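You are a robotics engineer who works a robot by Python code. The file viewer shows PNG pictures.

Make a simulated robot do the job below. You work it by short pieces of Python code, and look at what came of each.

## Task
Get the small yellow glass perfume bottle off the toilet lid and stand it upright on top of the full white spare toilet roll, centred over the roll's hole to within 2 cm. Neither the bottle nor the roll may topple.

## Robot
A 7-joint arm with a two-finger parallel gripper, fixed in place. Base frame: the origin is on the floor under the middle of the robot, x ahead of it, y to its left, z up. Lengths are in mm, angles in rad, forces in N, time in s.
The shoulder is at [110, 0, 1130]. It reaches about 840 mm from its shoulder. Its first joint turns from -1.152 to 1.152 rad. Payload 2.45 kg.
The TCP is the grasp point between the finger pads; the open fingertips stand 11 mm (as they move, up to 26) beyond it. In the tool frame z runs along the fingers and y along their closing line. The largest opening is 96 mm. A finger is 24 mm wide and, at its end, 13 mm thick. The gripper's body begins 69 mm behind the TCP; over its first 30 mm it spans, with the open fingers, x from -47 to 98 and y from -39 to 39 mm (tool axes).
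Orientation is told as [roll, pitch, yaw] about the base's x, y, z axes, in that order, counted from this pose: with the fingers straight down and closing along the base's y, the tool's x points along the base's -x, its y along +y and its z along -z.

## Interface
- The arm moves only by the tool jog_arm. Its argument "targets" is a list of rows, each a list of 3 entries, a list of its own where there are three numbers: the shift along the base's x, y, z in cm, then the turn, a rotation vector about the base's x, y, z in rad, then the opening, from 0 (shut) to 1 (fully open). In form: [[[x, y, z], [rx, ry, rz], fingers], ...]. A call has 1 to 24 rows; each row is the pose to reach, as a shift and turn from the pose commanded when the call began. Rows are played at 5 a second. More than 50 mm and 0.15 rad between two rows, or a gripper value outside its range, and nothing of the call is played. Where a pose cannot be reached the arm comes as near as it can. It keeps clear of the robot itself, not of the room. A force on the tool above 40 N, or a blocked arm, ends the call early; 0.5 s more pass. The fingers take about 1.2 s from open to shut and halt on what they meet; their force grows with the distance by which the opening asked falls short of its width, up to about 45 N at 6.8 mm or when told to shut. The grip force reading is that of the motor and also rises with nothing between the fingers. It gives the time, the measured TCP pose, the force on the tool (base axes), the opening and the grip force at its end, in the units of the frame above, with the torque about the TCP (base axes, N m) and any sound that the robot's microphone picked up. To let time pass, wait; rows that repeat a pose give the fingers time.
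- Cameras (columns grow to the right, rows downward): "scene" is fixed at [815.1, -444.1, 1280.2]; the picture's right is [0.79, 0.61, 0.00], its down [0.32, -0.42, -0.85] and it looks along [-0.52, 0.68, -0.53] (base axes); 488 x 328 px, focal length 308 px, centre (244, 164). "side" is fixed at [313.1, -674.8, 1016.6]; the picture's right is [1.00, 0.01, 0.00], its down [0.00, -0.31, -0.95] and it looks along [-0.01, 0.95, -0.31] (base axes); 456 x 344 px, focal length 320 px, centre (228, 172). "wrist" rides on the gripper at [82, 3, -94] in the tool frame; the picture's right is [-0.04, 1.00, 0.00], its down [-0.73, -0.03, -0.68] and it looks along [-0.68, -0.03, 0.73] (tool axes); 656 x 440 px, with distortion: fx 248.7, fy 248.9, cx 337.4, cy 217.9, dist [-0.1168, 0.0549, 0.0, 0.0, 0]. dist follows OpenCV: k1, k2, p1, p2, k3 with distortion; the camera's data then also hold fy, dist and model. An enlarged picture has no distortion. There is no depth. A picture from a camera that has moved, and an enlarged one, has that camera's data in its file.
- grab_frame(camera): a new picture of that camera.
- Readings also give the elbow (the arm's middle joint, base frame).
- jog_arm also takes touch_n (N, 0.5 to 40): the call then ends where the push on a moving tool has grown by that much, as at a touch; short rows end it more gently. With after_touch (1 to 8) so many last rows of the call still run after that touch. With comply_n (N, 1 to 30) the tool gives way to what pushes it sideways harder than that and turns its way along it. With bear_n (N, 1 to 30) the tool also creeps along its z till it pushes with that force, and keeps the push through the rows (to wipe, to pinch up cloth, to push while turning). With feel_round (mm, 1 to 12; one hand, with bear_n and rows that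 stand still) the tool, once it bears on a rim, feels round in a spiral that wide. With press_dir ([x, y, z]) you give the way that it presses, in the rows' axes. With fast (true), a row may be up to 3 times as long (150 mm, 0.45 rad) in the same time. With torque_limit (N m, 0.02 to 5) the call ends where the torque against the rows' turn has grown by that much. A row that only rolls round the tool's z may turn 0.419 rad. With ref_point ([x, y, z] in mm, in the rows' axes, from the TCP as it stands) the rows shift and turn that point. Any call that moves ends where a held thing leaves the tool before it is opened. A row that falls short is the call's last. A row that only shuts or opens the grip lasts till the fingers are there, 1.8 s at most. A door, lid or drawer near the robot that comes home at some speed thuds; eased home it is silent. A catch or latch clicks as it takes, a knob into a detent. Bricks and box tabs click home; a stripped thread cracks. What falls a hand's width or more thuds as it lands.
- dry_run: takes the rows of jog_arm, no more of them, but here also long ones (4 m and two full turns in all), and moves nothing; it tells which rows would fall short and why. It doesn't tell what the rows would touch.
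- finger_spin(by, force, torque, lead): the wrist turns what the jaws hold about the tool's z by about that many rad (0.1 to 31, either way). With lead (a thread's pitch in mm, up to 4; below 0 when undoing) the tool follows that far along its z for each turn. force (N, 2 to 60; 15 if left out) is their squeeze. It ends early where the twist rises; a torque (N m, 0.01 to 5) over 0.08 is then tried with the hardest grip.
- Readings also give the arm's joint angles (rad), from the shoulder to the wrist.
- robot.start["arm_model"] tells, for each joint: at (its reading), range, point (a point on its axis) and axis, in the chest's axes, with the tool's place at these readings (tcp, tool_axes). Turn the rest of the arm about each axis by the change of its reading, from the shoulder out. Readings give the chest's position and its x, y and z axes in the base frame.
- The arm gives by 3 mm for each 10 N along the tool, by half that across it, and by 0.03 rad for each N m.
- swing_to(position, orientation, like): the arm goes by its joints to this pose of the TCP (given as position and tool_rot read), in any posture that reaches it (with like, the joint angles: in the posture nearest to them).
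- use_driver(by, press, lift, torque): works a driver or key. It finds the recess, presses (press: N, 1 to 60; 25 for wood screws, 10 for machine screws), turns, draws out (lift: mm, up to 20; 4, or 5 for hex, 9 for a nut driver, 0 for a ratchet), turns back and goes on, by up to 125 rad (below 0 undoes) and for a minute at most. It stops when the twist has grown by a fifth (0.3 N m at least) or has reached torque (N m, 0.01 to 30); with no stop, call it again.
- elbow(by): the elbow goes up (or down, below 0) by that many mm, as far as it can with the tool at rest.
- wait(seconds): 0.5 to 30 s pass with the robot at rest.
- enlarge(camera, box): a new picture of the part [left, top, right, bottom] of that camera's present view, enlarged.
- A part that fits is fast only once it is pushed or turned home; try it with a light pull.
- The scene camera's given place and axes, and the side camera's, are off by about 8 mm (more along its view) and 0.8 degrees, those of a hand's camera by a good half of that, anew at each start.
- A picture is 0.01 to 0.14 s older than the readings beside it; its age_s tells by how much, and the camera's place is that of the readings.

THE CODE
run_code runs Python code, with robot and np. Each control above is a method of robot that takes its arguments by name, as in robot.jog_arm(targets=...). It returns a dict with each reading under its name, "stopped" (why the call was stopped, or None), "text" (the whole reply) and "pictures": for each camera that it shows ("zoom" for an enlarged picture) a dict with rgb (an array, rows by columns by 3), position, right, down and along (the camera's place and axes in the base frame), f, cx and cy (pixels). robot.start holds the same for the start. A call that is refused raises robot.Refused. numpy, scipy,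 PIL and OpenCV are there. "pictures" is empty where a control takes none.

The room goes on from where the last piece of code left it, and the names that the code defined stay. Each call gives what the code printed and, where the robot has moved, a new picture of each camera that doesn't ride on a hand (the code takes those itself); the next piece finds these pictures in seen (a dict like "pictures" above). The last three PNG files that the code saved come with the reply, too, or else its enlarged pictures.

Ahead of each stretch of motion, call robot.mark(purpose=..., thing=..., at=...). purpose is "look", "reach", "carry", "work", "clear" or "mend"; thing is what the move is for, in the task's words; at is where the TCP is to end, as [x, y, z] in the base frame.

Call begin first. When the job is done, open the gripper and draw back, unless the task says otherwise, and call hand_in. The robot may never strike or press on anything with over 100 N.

Request:
begin()

```text
The code runs in /workdir/runs/start0.
time_s: 0.0
position: [270.3, 341.3, 1055.5]
tool_rot: [-0.001, 0.0, 0.0]
wrist_force: [-0.2, 0.5, -0.6]
torque: [0.0, -0.02, 0.0]
width: 96.2
gripper_force: 0.0
joint angles: [-0.862, 0.319, 0.319, 1.915, -0.124, 0.927, 1.243]
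elbow: [186.5, 104.1, 1428.3]
chest position: [109.7, -0.4, 1129.4]
chest axes: [[1.0, 0.0, 0.0], [0.0, 1.0, 0.0], [0.0, 0.0, 1.0]]
at 0 s; pictures: scene, side
```

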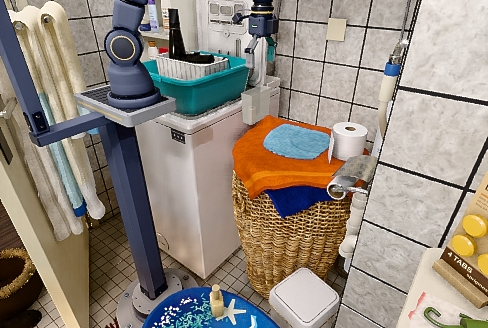

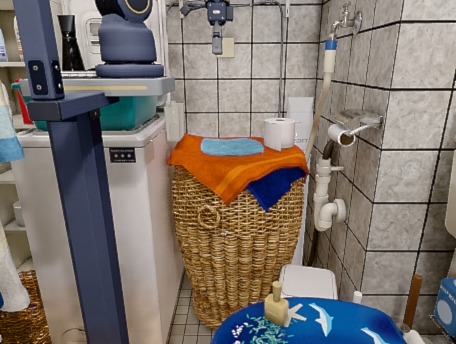

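```python
import json
print(robot.start.keys())
print(robot.start["arm_model"])
for k,v in robot.start["pictures"].items():
    print(k,{a:b for a,b in v.items() if a!='rgb'})
from PIL import Image
def save(p,name,s=1):
    im=Image.fromarray(np.asarray(p['rgb']).astype(np.uint8))
    if s!=1: im=im.resize((im.width*s,im.height*s),Image.LANCZOS)
    im.save(name)
z1=robot.enlarge(camera="scene",box=[180,268,270,328])
z2=robot.enlarge(camera="side",box=[240,270,320,340])
w=robot.grab_frame(camera="wrist")
save(z1['pictures']['zoom'],'a.png');save(z2['pictures']['zoom'],'b.png');save(w['pictures']['wrist'],'c.png')
for z in (z1,z2,w):
    for k,v in z['pictures'].items(): print(k,v['rgb'].shape,{a:b for a,b in v.items() if a!='rgb'})
```

```text
dict_keys(['stopped', 'text', 'time_s', 'position', 'tool_rot', 'wrist_force', 'torque', 'width', 'gripper_force', 'joint angles', 'elbow', 'chest position', 'chest axes', 'pictures', 'arm_model'])
{'at': [-0.86272, 0.3194, 0.32009, 1.91498, -0.12444, 0.92625, 1.2425], 'range': [[-1.11701, 1.11701], [-1.46608, 2.05949], [-2.56563, 2.56563], [0.03491, 2.56563], [-2.86234, 2.86234], [-2.00713, 2.00713], [-3.00197, 3.00197]], 'point': [[0.0, 0.0, -116.0], [0.0, 0.0, 0.0], [19.8, 23.1, 91.8], [75.5, 101.6, 297.8], [108.6, 188.2, 262.6], [160.8, 341.3, 141.0], [160.8, 341.3, 76.0]], 'axis': [[0.0, 0.0, -1.0], [-0.7596, 0.6504, 0.0], [0.2042, 0.2386, 0.9494], [-0.9153, 0.3904, 0.0988], [0.2578, 0.7565, -0.601], [-0.9466, 0.3223, -0.0004], [0.0003, -0.0002, -1.0]], 'slides': [False, False, False, False, False, False, False], 'tcp': [160.9, 341.3, -75.6], 'tool_axes': [[-1.0, -0.0001, -0.0003], [-0.0001, 1.0, -0.0002], [0.0003, -0.0002, -1.0]]}
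scene {'position': array([ 815.1, -444.1, 1280.2]), 'right': array([0.7935, 0.6085, 0.    ]), 'down': array([ 0.3195, -0.4167, -0.8511]), 'along': array([-0.5179,  0.6753, -0.5251]), 'f': 308.3, 'cx': 244.0, 'cy': 164.0, 'age_s': 0.087}
wrist {'position': array([ 188.5,  345.9, 1147.9]), 'right': array([ 3.760e-02,  9.993e-01, -5.000e-04]), 'down': array([ 0.7319, -0.0272,  0.6809]), 'along': array([ 0.6805, -0.026 , -0.7323]), 'f': 248.7, 'cx': 337.4, 'cy': 217.9, 'fy': 248.9, 'dist': array([-0.1168,  0.0549,  0.    ,  0.    ,  0.    ]), 'model': 'radial', 'age_s': 0.066}
side {'position': array([ 313.1, -674.8, 1016.6]), 'right': array([1.    , 0.0054, 0.    ]), 'down': array([ 0.0017, -0.3117, -0.9502]), 'along': array([-0.0051,  0.9502, -0.3117]), 'f': 320.2, 'cx': 228.0, 'cy': 172.0, 'age_s': 0.074}
zoom (328, 488, 3) {'position': array([ 815.1, -444.1, 1280.2]), 'right': array([0.7935, 0.6085, 0.    ]), 'down': array([ 0.3195, -0.4167, -0.8511]), 'along': array([-0.5179,  0.6753, -0.5251]), 'f': 1671.7, 'cx': 347.0, 'cy': -561.2, 'age_s': 0.087}
zoom (344, 456, 3) {'position': array([ 313.1, -674.8, 1016.6]), 'right': array([1.    , 0.0054, 0.    ]), 'down': array([ 0.0017, -0.3117, -0.9502]), 'along': array([-0.0051,  0.9502, -0.3117]), 'f': 1573.6, 'cx': -27.5, 'cy': -481.6, 'age_s': 0.074}
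wrist (440, 656, 3) {'position': array([ 188.5,  345.9, 1147.9]), 'right': array([ 3.760e-02,  9.993e-01, -5.000e-04]), 'down': array([ 0.7319, -0.0272,  0.6809]), 'along': array([ 0.6805, -0.026 , -0.7323]), 'f': 248.7, 'cx': 337.4, 'cy': 217.9, 'fy': 248.9, 'dist': array([-0.1168,  0.0549,  0.    ,  0.    ,  0.    ]), 'model': 'radial', 'age_s': 0.066}
at 0 s; pictures: a.png, b.png, c.png
```

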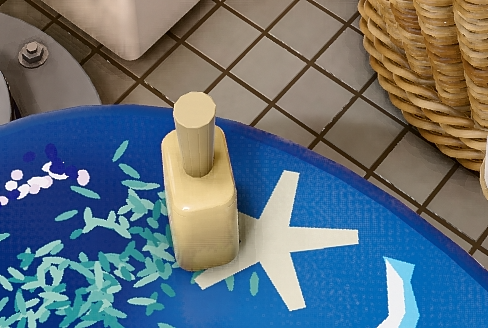

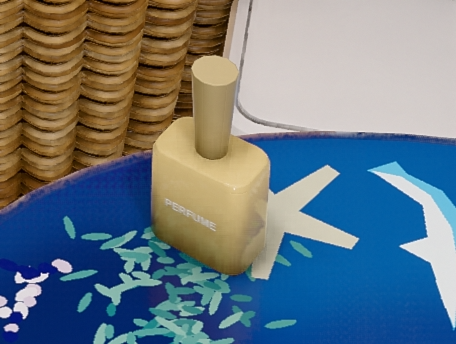

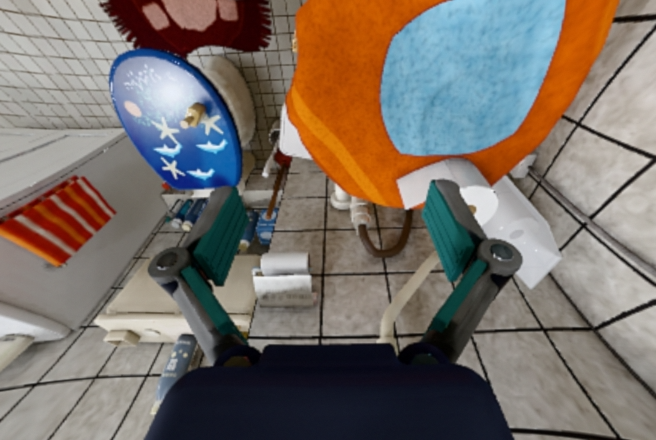

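```python
Z={}
Z['b_scene']=z1['pictures']['zoom'];Z['b_side']=z2['pictures']['zoom'];W0=w['pictures']['wrist']
Z['r_scene']=robot.enlarge(camera="scene",box=[305,112,395,172])['pictures']['zoom']
Z['r_side']=robot.enlarge(camera="side",box=[240,100,320,160])['pictures']['zoom']
Z['b_wrist']=robot.enlarge(camera="wrist",box=[140,80,250,154])['pictures']['zoom']
save(Z['r_scene'],'a.png',2);save(Z['r_side'],'b.png',2);save(Z['b_wrist'],'c.png',1)
for k,v in Z.items(): print(k,v['rgb'].shape,{a:b for a,b in v.items() if a!='rgb'})
```

```text
b_scene (328, 488, 3) {'position': array([ 815.1, -444.1, 1280.2]), 'right': array([0.7935, 0.6085, 0.    ]), 'down': array([ 0.3195, -0.4167, -0.8511]), 'along': array([-0.5179,  0.6753, -0.5251]), 'f': 1671.7, 'cx': 347.0, 'cy': -561.2, 'age_s': 0.087}
b_side (344, 456, 3) {'position': array([ 313.1, -674.8, 1016.6]), 'right': array([1.    , 0.0054, 0.    ]), 'down': array([ 0.0017, -0.3117, -0.9502]), 'along': array([-0.0051,  0.9502, -0.3117]), 'f': 1573.6, 'cx': -27.5, 'cy': -481.6, 'age_s': 0.074}
r_scene (328, 488, 3) {'position': array([ 815.1, -444.1, 1280.2]), 'right': array([0.7935, 0.6085, 0.    ]), 'down': array([ 0.3195, -0.4167, -0.8511]), 'along': array([-0.5179,  0.6753, -0.5251]), 'f': 1671.7, 'cx': -330.8, 'cy': 283.3, 'age_s': 0.087}
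r_side (344, 456, 3) {'position': array([ 313.1, -674.8, 1016.6]), 'right': array([1.    , 0.0054, 0.    ]), 'down': array([ 0.0017, -0.3117, -0.9502]), 'along': array([-0.0051,  0.9502, -0.3117]), 'f': 1825.3, 'cx': -68.4, 'cy': 411.4, 'age_s': 0.074}
b_wrist (444, 656, 3) {'position': array([ 188.5,  345.9, 1147.9]), 'right': array([ 3.760e-02,  9.993e-01, -5.000e-04]), 'down': array([ 0.7319, -0.0272,  0.6809]), 'along': array([ 0.6805, -0.026 , -0.7323]), 'f': 1346.0, 'cx': 1138.7, 'cy': 796.0, 'age_s': 0.066}
at 0 s; pictures: a.png, b.png, c.png
```

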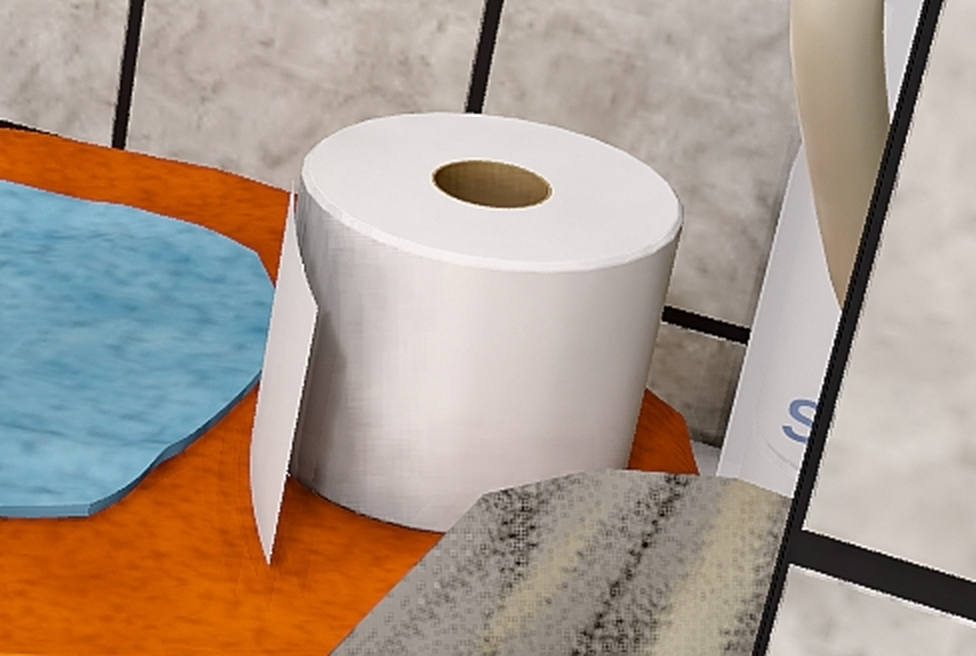

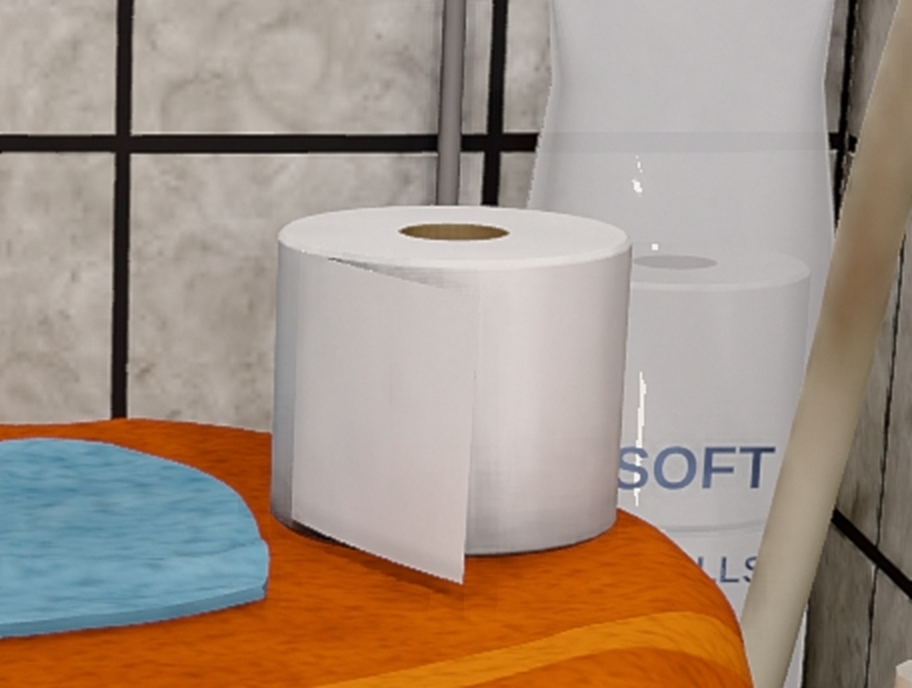

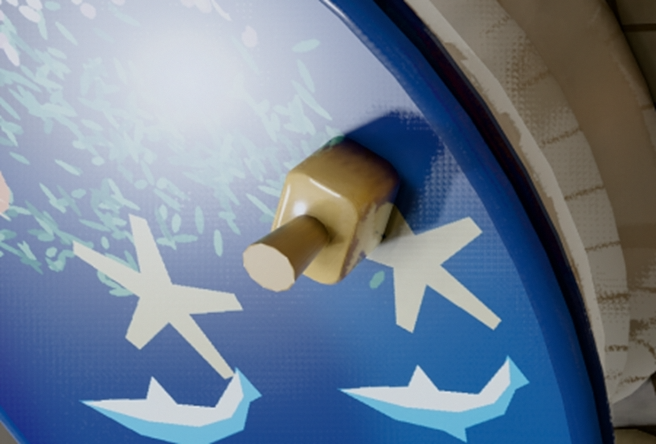

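```python
import cv2
def ray(p,u,v):
    if 'dist' in p and p.get('dist') is not None and np.any(p['dist']):
        K=np.array([[p['f'],0,p['cx']],[0,p.get('fy',p['f']),p['cy']],[0,0,1]])
        xy=cv2.undistortPointsIter(np.array([[[u,v]]],float),K,np.array(p['dist'],float),None,None,(3,100,1e-9))[0,0]
    else: xy=[(u-p['cx'])/p['f'],(v-p['cy'])/p['f']]
    d=xy[0]*np.array(p['right'])+xy[1]*np.array(p['down'])+np.array(p['along'])
    return np.array(p['position'],float),d/np.linalg.norm(d)
def tri(*obs):
    A=np.zeros((3,3));b=np.zeros(3);R=[ray(*o) for o in obs]
    for o,d in R:
        M=np.eye(3)-np.outer(d,d);A+=M;b+=M@o
    x=np.linalg.solve(A,b)
    return x.round(1),[round(float(np.linalg.norm(np.cross(x-o,d))),1) for o,d in R]
def onz(p,u,v,z):
    o,d=ray(p,u,v);return (o+d*(z-o[2])/d[2]).round(1)
def proj(p,X):
    d=np.array(X,float)-p['position'];x=d@p['right']/(d@p['along']);y=d@p['down']/(d@p['along'])
    if 'dist' in p and p.get('dist') is not None:
        r2=x*x+y*y;k=1+p['dist'][0]*r2+p['dist'][1]*r2*r2;x*=k;y*=k
    return np.array([p['cx']+p['f']*x,p['cy']+p.get('fy',p['f'])*y])
bs,bd,bw=Z['b_scene'],Z['b_side'],Z['b_wrist']
print('cap',tri((bs,194.5,108),(bd,214.5,70),(bw,268,268)), tri((bs,194.5,108),(bd,214.5,70)))
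print('star tip A',tri((bs,358,237),(bd,356,243),(bw,497,325)))
print('star tip B',tri((bs,291,171),(bd,333,168),(bw,476,222)))
print('star tip C',tri((bs,297,309),(bd,261,279),(bw,405,329)))
print('dolphin tip',tri((bs,385,257),(bd,396,162),(bw,508,355)))
print('hole',tri((Z['r_scene'],246,92),(Z['r_side'],227,116)))
```

```text
cap (array([418.7, -56.7, 540.5]), [1.2, 4.7, 5.5]) (array([422.3, -59.3, 545. ]), [0.1, 0.1])
star tip A (array([494.5, -19.6, 426.1]), [15.7, 16.0, 3.8])
star tip B (array([455.8, -10.8, 448.9]), [14.0, 37.7, 27.2])
star tip C (array([473.8, -61. , 430.7]), [12.1, 24.0, 15.1])
dolphin tip (array([512.7, -13.4, 447.9]), [2.2, 14.4, 13.0])
hole (array([509. , 569.2, 818.1]), [2.7, 2.7])
at 0 s; pictures: none, as the robot has not moved
```

```python
for z in (430,440,450):
    print(z)
    print(' scene',[onz(bs,*q,z)[:2] for q in [(291,171),(358,237),(297,309),(200,286),(385,257),(415,264)]])
    print(' side',[onz(bd,*q,z)[:2] for q in [(333,168),(356,243),(261,279),(369,171),(396,162)]])
    print(' wrist',[onz(bw,*q,z)[:2] for q in [(476,222),(497,325),(405,329),(508,355),(529,381)]])
Z['b2s']=robot.enlarge(camera="scene",box=[192,280,252,322])['pictures']['zoom']
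Z['b2d']=robot.enlarge(camera="side",box=[250,276,315,330])['pictures']['zoom']
Z['r_w']=robot.enlarge(camera="wrist",box=[390,140,550,260])['pictures']['zoom']
save(Z['b2s'],'a.png',2);save(Z['b2d'],'b.png',2);save(Z['r_w'],'c.png',1)
```

```text
430
 scene [array([432. ,   3.2]), array([486.4,  -5.7]), array([485.5, -57.5]), array([436.6, -79.1]), array([505.,  -6.]), array([520.2,   0.6])]
 side [array([500.3,  10.8]), array([500.5, -42.2]), array([449.3, -65.7]), array([518.9,   8.7]), array([534.8,  15.5])]
 wrist [array([434.2,  -9.7]), array([489.2, -18.8]), array([489.6, -70.2]), array([506.5, -18.9]), array([522.2, -12.5])]
440
 scene [array([436.5,  -2. ]), array([490.3, -10.8]), array([489.4, -62.1]), array([441.1, -83.4]), array([508.6, -11.2]), array([523.6,  -4.7])]
 side [array([497.1,  -0.9]), array([497.3, -53. ]), array([447. , -76.1]), array([515.4,  -3. ]), array([531.1,   3.8])]
 wrist [array([430.7,  -4.7]), array([485. , -13.7]), array([485.4, -64.4]), array([502.1, -13.8]), array([517.5,  -7.5])]
450
 scene [array([441.1,  -7.3]), array([494.1, -16. ]), array([493.3, -66.6]), array([445.5, -87.7]), array([512.3, -16.3]), array([527.1,  -9.9])]
 side [array([494. , -12.6]), array([494.1, -63.8]), array([444.7, -86.5]), array([511.9, -14.6]), array([527.3,  -8. ])]
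 wrist [array([4.273e+02, 2.000e-01]), array([480.8,  -8.6]), array([481.2, -58.7]), array([497.6,  -8.7]), array([512.9,  -2.5])]
at 0 s; pictures: a.png, b.png, c.png
```

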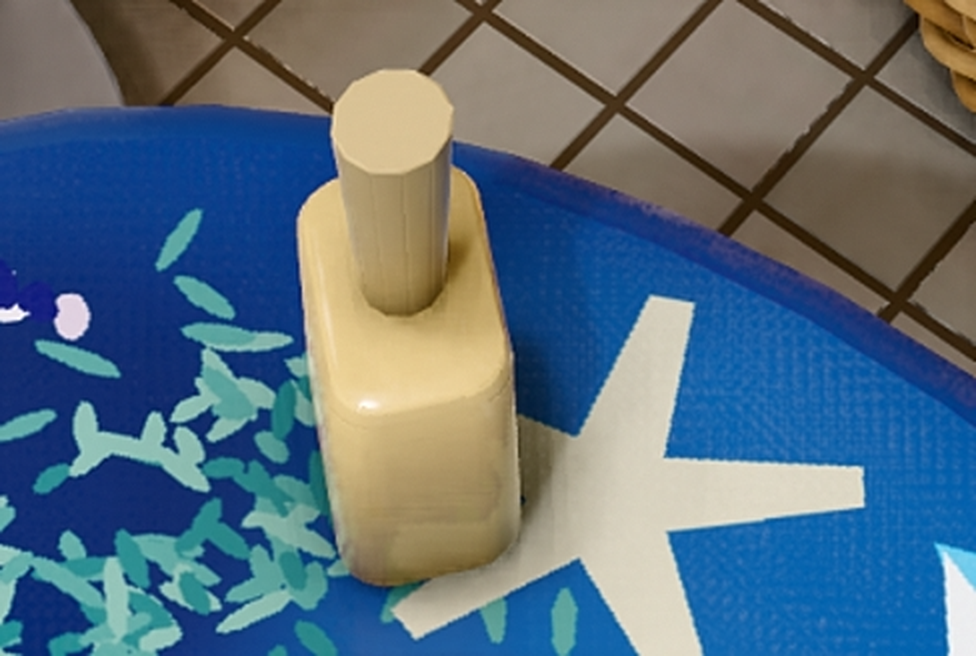

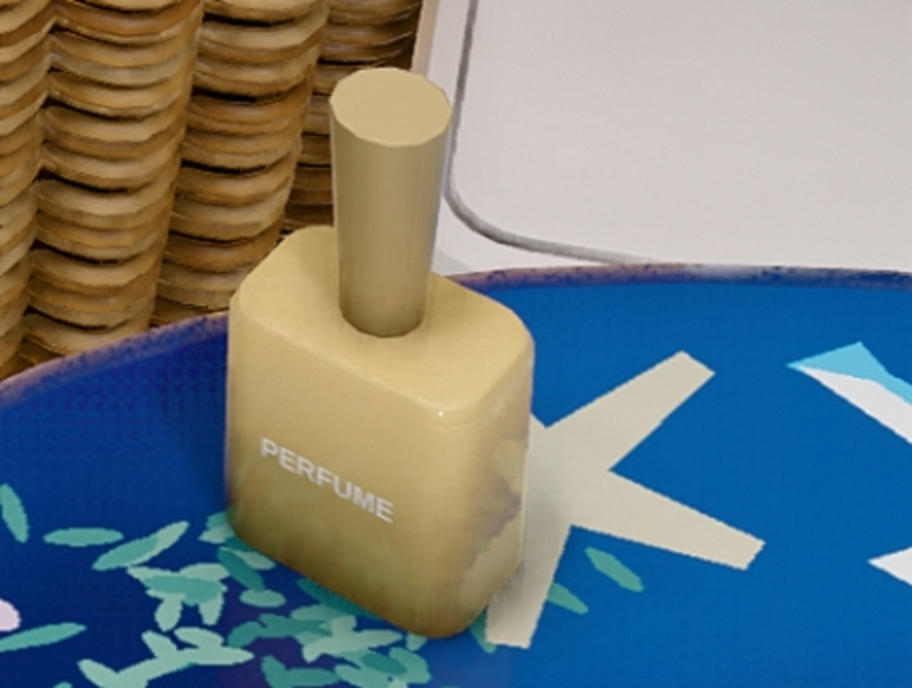

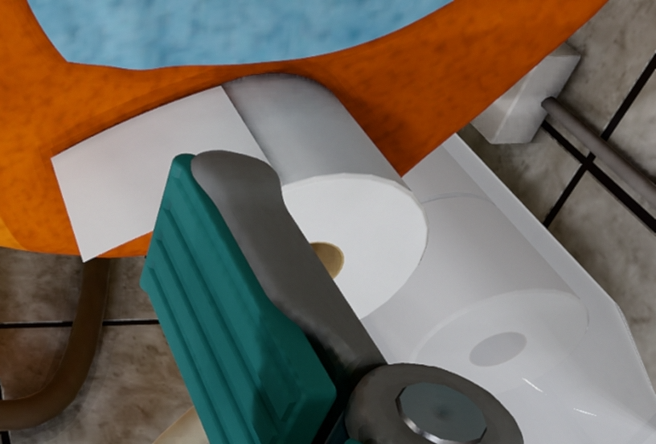

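```python
b2s,b2d=Z['b2s'],Z['b2d']
print('A',tri((b2s,863/2,486/2),(b2d,698/2,362/2),(bw,497,325)))
print('B',tri((bs,297,309),(b2d,756/2,556/2),(bw,405,329)))
print('C',tri((b2s,403/2,624/2),(b2d,508/2,646/2)))
print('D',tri((bs,385,257),(b2d,787/2,367/2),(bw,508,355)))
print('E',tri((bs,415,264),(b2d,860/2,343/2),(bw,529,381)))
print('F',tri((b2s,672/2,299/2),(bw,476,222)))
print('cap',tri((b2s,393/2,121/2),(b2d,391/2,107/2),(bw,268,268)))
print('hole',tri((Z['r_scene'],246,92),(Z['r_side'],227,116),(Z['r_w'],317,260)))
Z['g_s']=robot.enlarge(camera="scene",box=[220,0,310,70])['pictures']['zoom']
Z['g_d']=robot.enlarge(camera="side",box=[175,0,255,62])['pictures']['zoom']
save(Z['g_s'],'a.png',2);save(Z['g_d'],'b.png',2)
P=np.array(robot.start['position'])
for k in ('g_s','g_d'):
    print(k,[ (2*proj(Z[k],P+d)).round() for d in ([0,0,0],[0,48,-11],[0,-48,-11])])
S0=robot.start['pictures']
save(S0['scene'],'c.png',3)
```

```text
A (array([490.1, -11.9, 444.5]), [1.7, 5.8, 6.5])
B (array([490. , -62.8, 444.5]), [1.4, 5.8, 6.0])
C (array([444.4, -87.7, 451. ]), [0.4, 0.4])
D (array([507.9, -12.2, 443.6]), [2.0, 5.8, 6.8])
E (array([523.3,  -6. , 444.1]), [1.7, 6.2, 7.0])
F (array([433.8,  -3.3, 438.6]), [3.3, 3.3])
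cap (array([419., -57., 540.]), [1.4, 4.8, 5.6])
hole (array([504.3, 584.7, 810.1]), [2.0, 9.6, 9.4])
g_s [array([433., 574.]), array([514., 580.]), array([344., 640.])]
g_d [array([461., 590.]), array([469., 639.]), array([454., 628.])]
at 0 s; pictures: a.png, b.png, c.png
```

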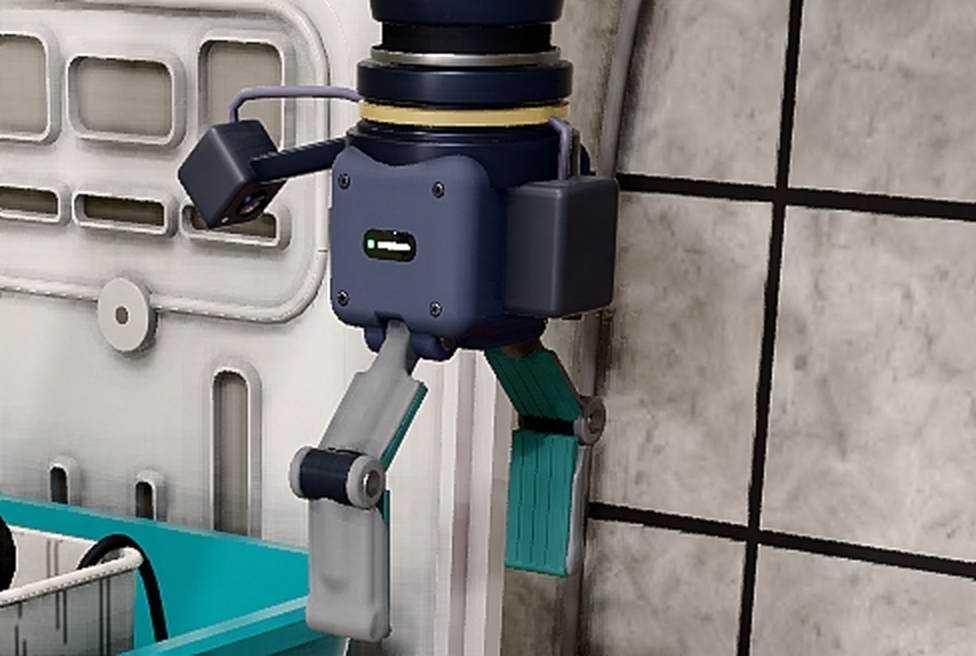

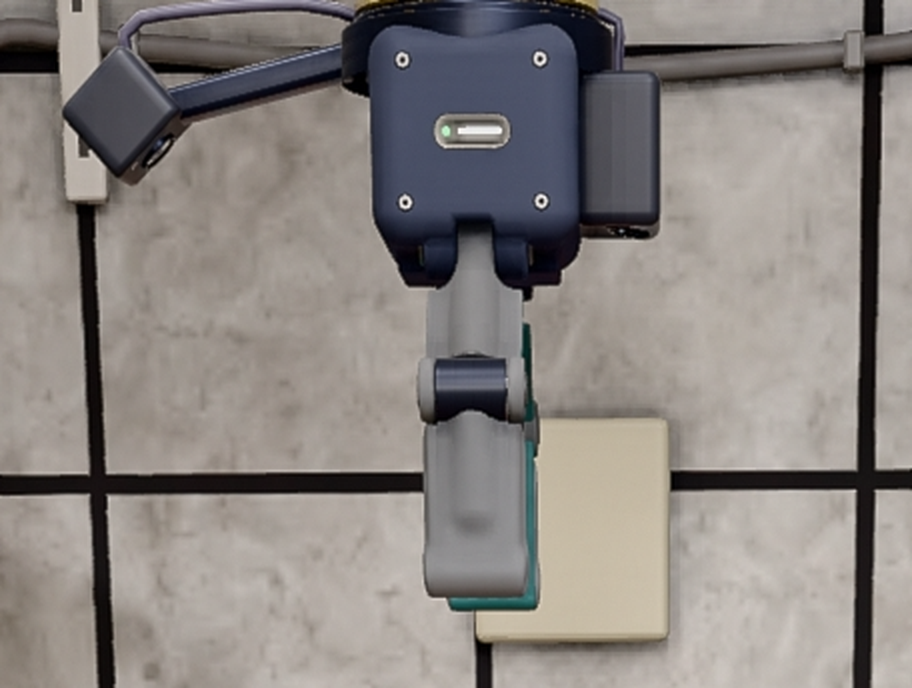

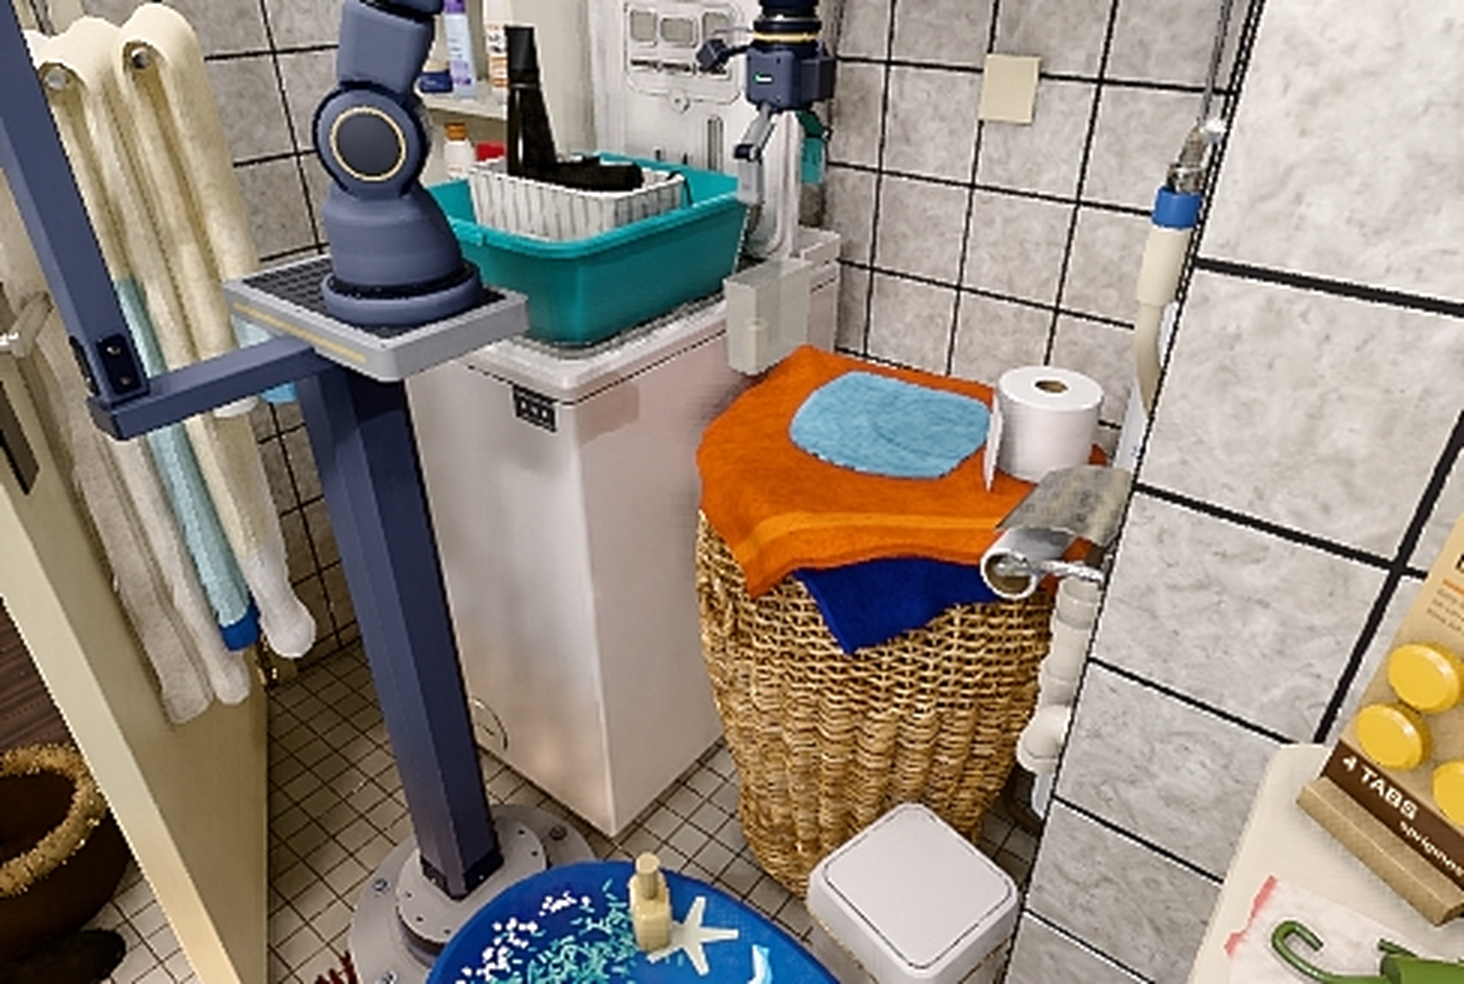

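```python
from scipy.optimize import least_squares
from scipy.spatial.transform import Rotation as Rot
def tag(p,c): p['cam']=c; return p
for k in ('b_scene','r_scene','b2s','g_s'): tag(Z[k],'scene')
for k in ('b_side','r_side','b2d','g_d'): tag(Z[k],'side')
for k in ('b_wrist','r_w'): tag(Z[k],'wrist')
tag(W0,'wrist');tag(S0['scene'],'scene');tag(S0['side'],'side')
CI={'scene':0,'side':1,'wrist':2}
def corr(p,c):
    c=c[CI[p['cam']]]
    M=np.stack([p['right'],p['down'],p['along']],1)
    U,_,Vt=np.linalg.svd(M);M=U@Vt
    M2=M@Rot.from_rotvec(c[3:]).as_matrix()
    q=dict(p);q['position']=p['position']+M@c[:3];q['right'],q['down'],q['along']=M2.T
    return q
OBS={
'A':[(b2s,863/2,486/2),(b2d,698/2,362/2),(bw,497,325)],
'B':[(bs,297,309),(b2d,756/2,556/2),(bw,405,329)],
'C':[(b2s,403/2,624/2),(b2d,508/2,646/2)],
'D':[(bs,385,257),(b2d,787/2,367/2),(bw,508,355)],
'E':[(bs,415,264),(b2d,860/2,343/2),(bw,529,381)],
'F':[(b2s,672/2,299/2),(bw,476,222)],
'cap':[(b2s,393/2,121/2),(b2d,391/2,107/2),(bw,268,268)],
'hole':[(Z['r_scene'],246,92),(Z['r_side'],227,116),(Z['r_w'],319,260)],
'flapb':[(Z['r_scene'],270/2,565/2),(Z['r_side'],463/2,584/2),(Z['r_w'],52,158)],
'flapt':[(Z['r_scene'],318/2,310/2),(Z['r_side'],479/2,291/2),(Z['r_w'],85,262)],
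'ffar':[(Z['g_s'],537/2,573/2),(Z['g_d'],493/2,609/2)],
'fnear':[(Z['g_s'],348/2,636/2),(Z['g_d'],476/2,597/2)],
}
KNOWN={'ffar':([270.3,341.3+48,1055.5-11.5],[1,1.5,2]),'fnear':([270.3,341.3-56,1055.5-11.5],[1,3,2])}
def ba(OBS,KNOWN,extra=None):
    names=list(OBS)
    x0=np.concatenate([np.zeros(18)]+[tri(*OBS[n])[0] if len(OBS[n])>1 else np.array(KNOWN[n][0],float) for n in names])
    def res(x,show=False):
        c=x[:18].reshape(3,6);X=dict(zip(names,x[18:].reshape(-1,3)));r=[]
        for i,s in enumerate((1,1,.55)):
            r+=list(c[i,:3]/(np.array([4,4,7])*s))+list(c[i,3:]/(0.009*s))
        for n in names:
            for p,u,v in OBS[n]:
                e=(proj(corr(p,c),X[n])-[u,v])/(p['f']*0.001)
                r+=list(e)
                if show: print(n,p['cam'],e.round(1),end='; ')
            if n in KNOWN: r+=list((X[n]-KNOWN[n][0])/np.array(KNOWN[n][1]))
        if extra: r+=extra(X)
        return np.array(r)
    s=least_squares(res,x0,x_scale='jac');res(s.x,True);print()
    sd=np.sqrt(np.diag(np.linalg.inv(s.jac.T@s.jac)))
    c=s.x[:18].reshape(3,6);X=dict(zip(names,s.x[18:].reshape(-1,3)))
    print(c.round(3))
    for i,n in enumerate(names): print(n,X[n].round(1),sd[18+3*i:21+3*i].round(1))
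    return c,X
C,X=ba(OBS,KNOWN)
```

```text
A scene [ 0.1 -0.1]; A side [0.1 0. ]; A wrist [-0.  -0.1]; B scene [ 0.9 -0. ]; B side [-0.2  0.1]; B wrist [-0.5 -0.2]; C scene [0.  0.1]; C side [-0. -0.]; D scene [-0.7 -0.1]; D side [0.2 0.1]; D wrist [0.4 0.2]; E scene [-0.4  0.1]; E side [-0.4  0. ]; E wrist [0.2 0.5]; F scene [-0.3 -0. ]; F wrist [0.1 0.1]; cap scene [0.1 0.2]; cap side [ 0.1 -0.2]; cap wrist [-0.1 -0.2]; hole scene [0.2 0.2]; hole side [-1.6  0.9]; hole wrist [-0.   0.6]; flapb scene [-0.   0.3]; flapb side [ 0.7 -0.8]; flapb wrist [ 0.  -0.4]; flapt scene [ 0.2 -0.9]; flapt side [0.9 0.2]; flapt wrist [-0.1 -0.4]; ffar scene [-0.3  0.1]; ffar side [ 0.1 -0.1]; fnear scene [0.1 0.3]; fnear side [-0.1 -0.2]; 
[[-1.618e+00  6.890e-01  2.147e+00 -1.000e-03 -4.000e-03 -3.000e-03]
 [-3.700e-02 -7.500e-02 -1.539e+00 -9.000e-03 -9.000e-03  5.000e-03]
 [-5.380e-01 -3.450e-01  1.621e+00 -2.000e-03  1.000e-03  2.000e-03]]
A [486.8 -13.3 438.8] [3.1 3.4 4.3]
B [487.  -64.2 438.7] [3.2 3.4 4.3]
C [437.2 -86.5 439.3] [3.2 3.6 4.5]
D [504.5 -13.7 437.9] [3.2 3.4 4.3]
E [520.   -7.3 438.3] [3.2 3.4 4.3]
F [433.1  -4.7 437.6] [3.1 3.3 4.3]
cap [415.9 -58.7 535. ] [2.8 3.2 3.6]
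hole [498.3 584.6 804.8] [2.  3.6 2.7]
flapb [490.4 460.  714.6] [2.1 3.  2.9]
flapt [491.4 460.6 807.8] [1.9 2.8 2.4]
ffar [ 270.5  389.7 1044.2] [0.8 1.4 1.4]
fnear [ 270.2  285.2 1044.5] [0.8 2.  1.3]
at 0 s; pictures: none, as the robot has not moved
```

```python
cs,cd,cw=corr(b2s,C),corr(b2d,C),corr(bw,C)
# silhouette points of the body (2x picture px)
sil={'s':(cs,np.array([(297,225),(303,205),(320,188),(470,175),(480,200),(513,350),(519,450),(520,525),(512,548),(385,585),(360,580),(343,562),(330,500),(314,390),(303,300)])/2),
'd':(cd,np.array([(230,305),(245,273),(285,238),(310,227),(470,287),(510,310),(532,345),(530,420),(524,530),(505,580),(470,625),(440,637),(405,628),(330,590),(250,547),(230,520),(226,480),(228,400)])/2),
'w':(cw,np.array([(273,228),(288,175),(318,150),(345,139),(380,156),(398,178),(398,195),(383,238),(345,277),(328,284),(305,274)]))}
def body_pts(cx,cy,yaw,L,Wd,H,r,z0=438.5):
    pts=[]
    dirs=np.array([[np.cos(a)*np.cos(b),np.sin(a)*np.cos(b),np.sin(b)] for a in np.linspace(0,2*np.pi,32,endpoint=False) for b in np.linspace(-np.pi/2,np.pi/2,13)])
    q=np.where(dirs>=0,1,-1)*[L/2-r,Wd/2-r,H/2-r]+r*dirs
    return q@Rot.from_euler('z',yaw).as_matrix().T+[cx,cy,z0+H/2]
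def projN(p,Xs):
    d=Xs-p['position'];w_=d@p['along'];x=d@p['right']/w_;y=d@p['down']/w_
    if p.get('dist') is not None:
        r2=x*x+y*y;k=1+p['dist'][0]*r2+p['dist'][1]*r2*r2;x=x*k;y=y*k
    return np.stack([p['cx']+p['f']*x,p['cy']+p.get('fy',p['f'])*y],1)
from scipy.spatial import ConvexHull
def silres(x):
    r=[]
    for p,pts in sil.values():
        h=ConvexHull(projN(p,body_pts(*x)))
        r+=list((pts@h.equations[:,:2].T+h.equations[:,2]).max(1)/p['f']*1000)
    return np.array(r)
s=least_squares(silres,[416,-58.7,-0.8,58,34,58,6],diff_step=1e-4)
print(s.x.round(2),np.degrees(s.x[2]),silres(s.x).round(1))
print('text',onz(cd,262/2,447/2,468),onz(cd,392/2,511/2,468))
print('cap dia',np.linalg.norm(onz(cs,333/2,121/2,535)-onz(cs,454/2,121/2,535)))
rs,rd,rw=corr(Z['r_scene'],C),corr(Z['r_side'],C),corr(Z['r_w'],C)
for z in (800,805,810):
    print(z,'hole',onz(rs,246,92,z),onz(rd,227.5,116,z),onz(rw,319,260,z),'dia',np.linalg.norm(onz(rs,432/2,179/2,z)-onz(rs,552/2,190/2,z)),np.linalg.norm(onz(rd,399/2,232/2,z)-onz(rd,510/2,232/2,z)),'roll',np.linalg.norm(onz(rd,277/2,238/2,z)-onz(rd,632/2,240/2,z)))
sc,sd_=corr(S0['scene'],C),corr(S0['side'],C)
print('holder roll end',tri((sc,1008/3,568/3),(sd_,346,139)))
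print('blue hose fitting',tri((sc,1177/3,208/3),(sd_,331,45)))
print('tap',tri((sc,1212/3,130/3),(sd_,345,8)))
print('bin top',tri((sc,912/3,870/3),(sd_,308,282)))
```

```text
[416.11 -59.06  -0.66  49.03  32.48  51.74   2.39] -38.03831410818992 [ 0.8 -0.8 -0.4 -0.5  0.5  0.6 -0.2 -0.8 -0.   1.4 -0.5  1.3  1.7  1.
  1.  -0.5  2.3  1.3 -1.2  0.6 -0.2 -1.6 -0.8 -0.5  1.9  2.3 -1.   0.9
  1.6  1.7 -1.7 -1.1 -1.  -0.5 -0.8 -1.7 -0.3  2.1 -1.7  2.3  1.7 -1.2
 -1.5  0.3]
text [393.5 -68.9 468. ] [415.3 -84.6 468. ]
cap dia 21.523010941780427
800 hole [494.8 595.3 800. ] [505.8 619.4 800. ] [502.2 587.8 800. ] dia 38.51882656571974 39.025120115125844 roll 123.28649561083316
805 hole [498.1 584.4 805. ] [501.3 589.5 805. ] [497.7 584.3 805. ] dia 38.029593739612835 38.122172026263165 roll 120.47937582839644
810 hole [501.4 573.5 810. ] [496.9 559.7 810. ] [493.2 580.8 810. ] dia 37.71538147758819 37.3226472801702 roll 117.67225671329673
holder roll end (array([618.7, 177. , 824.6]), [3.0, 3.0])
blue hose fitting (array([ 625.4,  412.6, 1071.1]), [0.1, 0.1])
tap (array([ 644. ,  348.3, 1156.2]), [12.1, 12.1])
bin top (array([561. , 226.4, 328. ]), [5.8, 5.8])
at 0 s; pictures: none, as the robot has not moved
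```

```python
def Rm(yaw,tilt): return Rot.from_euler('xyz',[0,-np.radians(tilt),np.radians(yaw)])
cmdP=np.array(robot.start['position'],float);cmdR=Rot.identity()
def row(P,R,g): return [list(map(float,(np.array(P)-cmdP)/10)),list(map(float,(R*cmdR.inv()).as_rotvec())),float(g)]
for th in (0,25,30,35,40):
    r=robot.dry_run(targets=[row([420,150,900],Rm(-10,5),1),row([380,-30,580],Rm(-38,th),1),row([411,-55,480],Rm(-38,th),1),row([411,-55,600],Rm(-38,th),1),row([430,120,860],Rm(10,th),1),row([495,580,900],Rm(56,th),1),row([495,580,845],Rm(56,th),1)])
    print(th,r['text'])
```

```text
0 would fall short: row 6, 7 (row 6: the arm is stretched; short by 82.0 mm and 0.14 rad; no clear posture reaches the last pose from here)
25 every row is in reach
30 every row is in reach
35 would fall short: row 3 (row 3: joint 2 at its end (1 is at the shoulder); short by 6.0 mm and 0.0 rad; another posture of the arm reaches the last pose)
40 would fall short: row 3 (row 3: joint 2 at its end (1 is at the shoulder); short by 23.0 mm and 0.0 rad; another posture of the arm reaches the last pose)
at 0 s; pictures: scene, side
```

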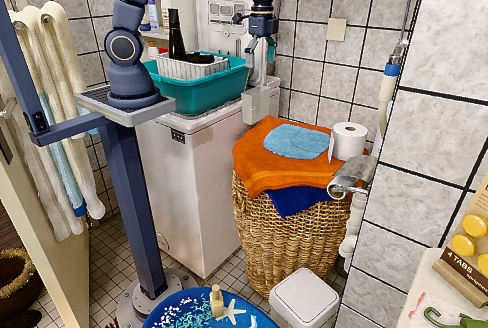

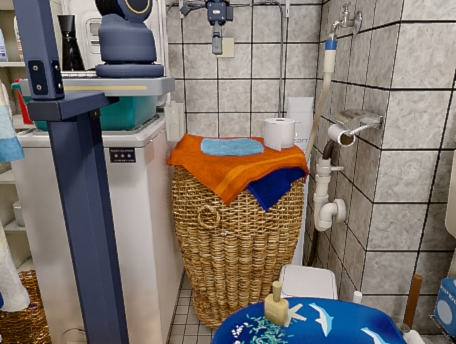

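```python
from scipy.interpolate import CubicSpline, PchipInterpolator
def path(wps,n,ramp=0.25):
    # wps: rows of x,y,z,yaw,tilt,grip ; first is the present pose
    wps=np.array(wps,float);d=np.r_[0,np.cumsum(np.linalg.norm(np.diff(wps[:,:3],axis=0),axis=1))]
    fp=CubicSpline(d,wps[:,:3],bc_type='natural') if len(wps)>2 else PchipInterpolator(d,wps[:,:3])
    fo=PchipInterpolator(d,wps[:,3:])
    t=(np.arange(n)+.5)/n;v=np.minimum(1,np.minimum(t,1-t)/ramp);v=np.sin(v*np.pi/2)
    s=np.cumsum(v)/v.sum()*d[-1]
    return np.c_[fp(s),fo(s)]
def rows_of(pp): return [row(q[:3],Rm(q[3],q[4]),min(1,max(0,q[5]))) for q in pp]
def steps(pp):
    P_=np.vstack([cmdP,pp[:,:3]]);Rs=[cmdR]+[Rm(q[3],q[4]) for q in pp]
    return np.linalg.norm(np.diff(P_,axis=0),axis=1).max().round(1),round(max((b*a.inv()).magnitude() for a,b in zip(Rs,Rs[1:])),3)
def play(pp,**k):
    global cmdP,cmdR
    r=robot.jog_arm(targets=rows_of(pp),**k)
    if not r['stopped']: cmdP=pp[-1,:3].copy();cmdR=Rm(pp[-1,3],pp[-1,4])
    print(r['text']);return r
TH=28;YAW=-38
def axis(yaw,th): return Rm(yaw,th).apply([0,0,-1])
B=np.array([416.,-59.,438.5])
u=np.array([np.cos(np.radians(YAW)),np.sin(np.radians(YAW)),0])
G=B-5*u+[0,0,42]
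PRE=G-95*axis(YAW,TH)
print(G,PRE)
pp=path([[*cmdP,0,0,1],[375,200,930,-12,3,.95],[385,50,730,-30,17,.8],[*PRE,YAW,TH,.72]],20)
print(pp.round(1),steps(pp))
print(robot.dry_run(targets=rows_of(pp)+[row(G,Rm(YAW,TH),.72),row(G-[0,0,8],Rm(YAW,TH),.72)])['text'])
```

```text
[412.05994623 -55.92169262 480.5       ] [376.91482543 -28.4633149  564.38002132]
[[ 2.7400e+02  3.3720e+02  1.0522e+03 -3.0000e-01  0.0000e+00  1.0000e+00]
 [ 2.8450e+02  3.2540e+02  1.0426e+03 -1.2000e+00  1.0000e-01  1.0000e+00]
 [ 3.0080e+02  3.0710e+02  1.0275e+03 -2.6000e+00  2.0000e-01  1.0000e+00]
 [ 3.2040e+02  2.8400e+02  1.0081e+03 -4.5000e+00  6.0000e-01  1.0000e+00]
 [ 3.4050e+02  2.5830e+02  9.8590e+02 -6.7000e+00  1.2000e+00  1.0000e+00]
 [ 3.5810e+02  2.3240e+02  9.6210e+02 -9.0000e+00  1.9000e+00  1.0000e+00]
 [ 3.7210e+02  2.0660e+02  9.3680e+02 -1.1400e+01  2.8000e+00  1.0000e+00]
 [ 3.8190e+02  1.8080e+02  9.0950e+02 -1.4000e+01  3.9000e+00  9.0000e-01]
 [ 3.8760e+02  1.5530e+02  8.8030e+02 -1.6900e+01  5.6000e+00  9.0000e-01]
 [ 3.9010e+02  1.3030e+02  8.4950e+02 -2.0000e+01  7.9000e+00  9.0000e-01]
 [ 3.9030e+02  1.0620e+02  8.1740e+02 -2.3100e+01  1.0400e+01  9.0000e-01]
 [ 3.8870e+02  8.3100e+01  7.8400e+02 -2.6100e+01  1.3100e+01  8.0000e-01]
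 [ 3.8640e+02  6.1500e+01  7.4980e+02 -2.8700e+01  1.5600e+01  8.0000e-01]
 [ 3.8400e+02  4.1600e+01  7.1480e+02 -3.0900e+01  1.8000e+01  8.0000e-01]
 [ 3.8200e+02  2.3300e+01  6.7940e+02 -3.2900e+01  2.0300e+01  8.0000e-01]
 [ 3.8020e+02  6.5000e+00  6.4410e+02 -3.4700e+01  2.2700e+01  8.0000e-01]
 [ 3.7880e+02 -7.9000e+00  6.1200e+02 -3.6100e+01  2.4800e+01  7.0000e-01]
 [ 3.7780e+02 -1.9000e+01  5.8650e+02 -3.7200e+01  2.6500e+01  7.0000e-01]
 [ 3.7710e+02 -2.6000e+01  5.7000e+02 -3.7800e+01  2.7600e+01  7.0000e-01]
 [ 3.7690e+02 -2.8500e+01  5.6440e+02 -3.8000e+01  2.8000e+01  7.0000e-01]] (np.float64(40.6), 0.07)
every row is in reach
at 0 s; pictures: scene, side
```

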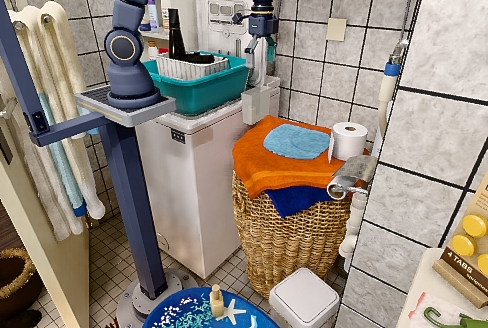

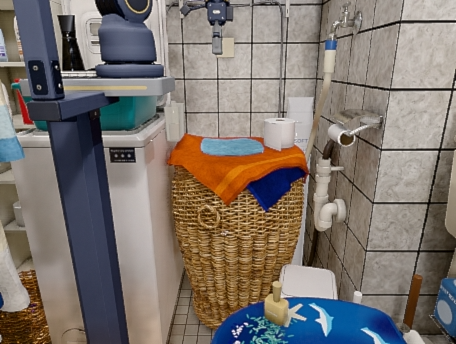

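```python
np.set_printoptions(suppress=True,linewidth=160)
pp[:,5]=[1]*10+[.95,.9,.85,.8,.75,.7,.7,.7,.7,.7]
robot.mark(purpose="reach",thing="small yellow glass perfume bottle",at=[float(a) for a in G])
r1=play(pp)
W1=tag(robot.grab_frame(camera="wrist")['pictures']['wrist'],'wrist')
save(W1,'a.png',2)
print({a:b for a,b in W1.items() if a!='rgb'})
print(proj(W1,X['cap']),proj(W1,B))
```

```text
time_s: 4.5
position: [376.8, -27.9, 563.3]
tool_rot: [0.002, -0.494, -0.662]
wrist_force: [-0.3, 0.8, 1.1]
torque: [0.01, 0.04, -0.01]
width: 66.8
gripper_force: 0.0
joint angles: [-0.763, 1.897, -0.326, 1.834, 0.307, -0.651, 1.285]
elbow: [328.9, 197.8, 999.8]
joints allow a turn about the tool's z of: [3.491, -4.887]
chest position: [109.7, -0.4, 1129.4]
chest axes: [[1.0, 0.0, 0.0], [0.0, 1.0, 0.0], [0.0, 0.0, 1.0]]
{'position': array([287.7,  46.2, 605.8]), 'right': array([0.6412, 0.7672, 0.0195]), 'down': array([ 0.2383, -0.2232,  0.9451]), 'along': array([ 0.7295, -0.6014, -0.326 ]), 'f': 248.7, 'cx': 337.4, 'cy': 217.9, 'fy': 248.9, 'dist': array([-0.1168,  0.0549,  0.    ,  0.    ,  0.    ]), 'model': 'radial', 'age_s': 0.075, 'cam': 'wrist'}
[337.84539684 200.00636553] [335.44354432  98.45440987]
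at 5 s; pictures: scene, side, a.png
```

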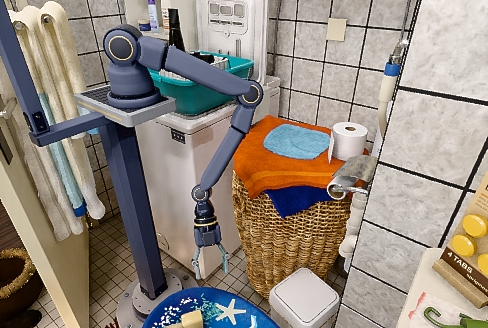

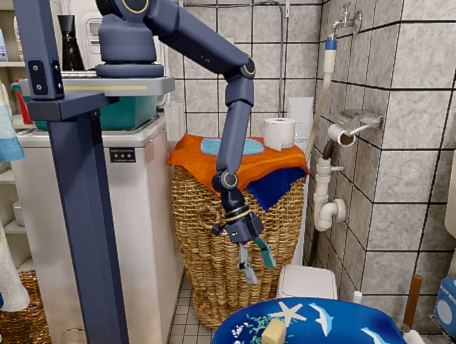

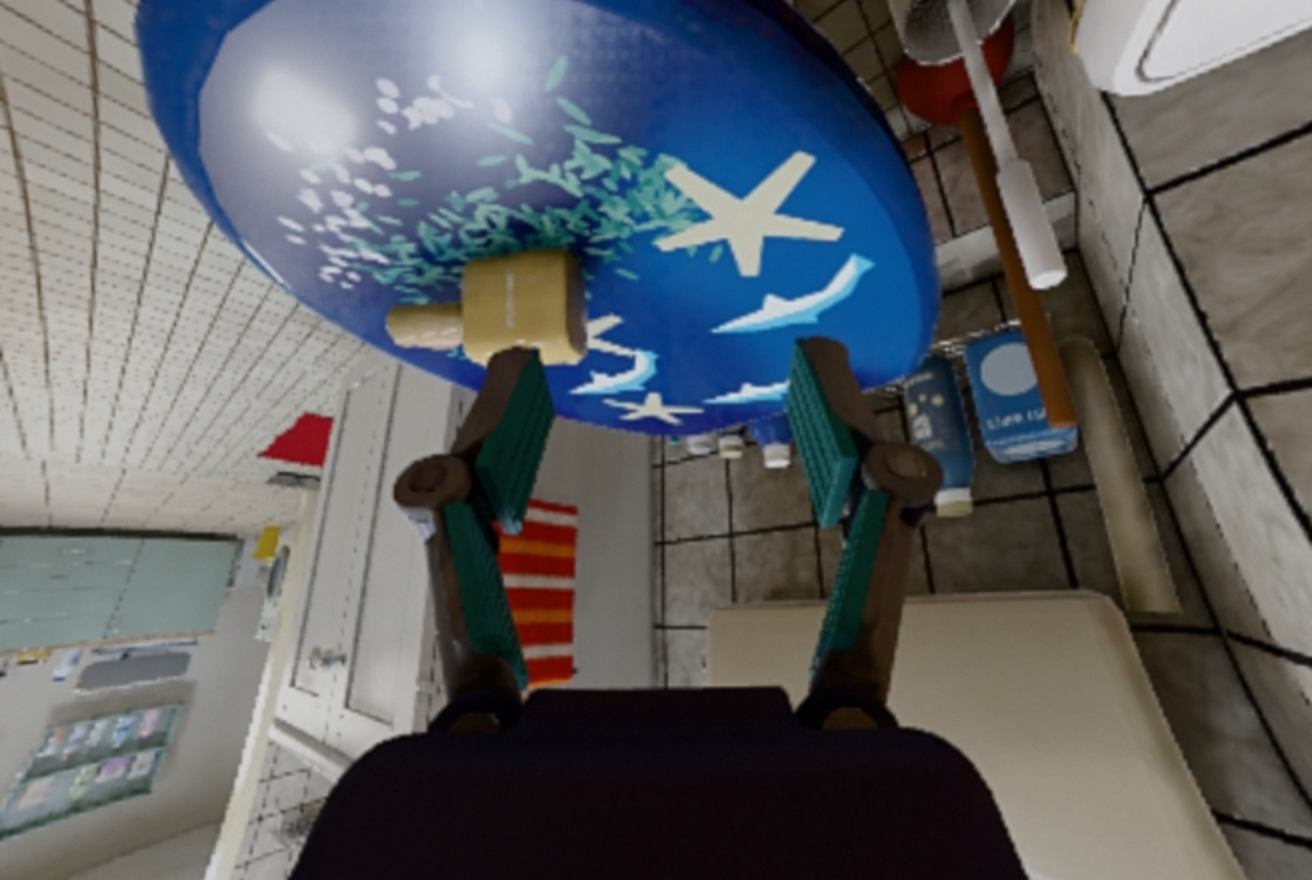

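```python
print(r1['stopped'],{k:v for k,v in r1.items() if k not in('pictures','text')})
Z['l_s']=tag(robot.enlarge(camera="scene",box=[150,278,230,328])['pictures']['zoom'],'scene')
Z['l_d']=tag(robot.enlarge(camera="side",box=[240,292,310,344])['pictures']['zoom'],'side')
Z['l_w']=tag(robot.enlarge(camera="wrist",box=[180,100,330,200])['pictures']['zoom'],'wrist')
save(Z['l_s'],'a.png',2);save(Z['l_d'],'b.png',2);save(Z['l_w'],'c.png',2)
```

```text
None {'stopped': None, 'time_s': 4.5, 'position': [376.8, -27.9, 563.3], 'tool_rot': [0.002, -0.494, -0.662], 'wrist_force': [-0.3, 0.8, 1.1], 'torque': [0.01, 0.04, -0.01], 'width': 66.8, 'gripper_force': 0.0, 'joint angles': [-0.763, 1.897, -0.326, 1.834, 0.307, -0.651, 1.285], 'elbow': [328.9, 197.8, 999.8], "joints allow a turn about the tool's z of": [3.491, -4.887], 'chest position': [109.7, -0.4, 1129.4], 'chest axes': [[1.0, 0.0, 0.0], [0.0, 1.0, 0.0], [0.0, 0.0, 1.0]]}
at 5 s; pictures: a.png, b.png, c.png
```

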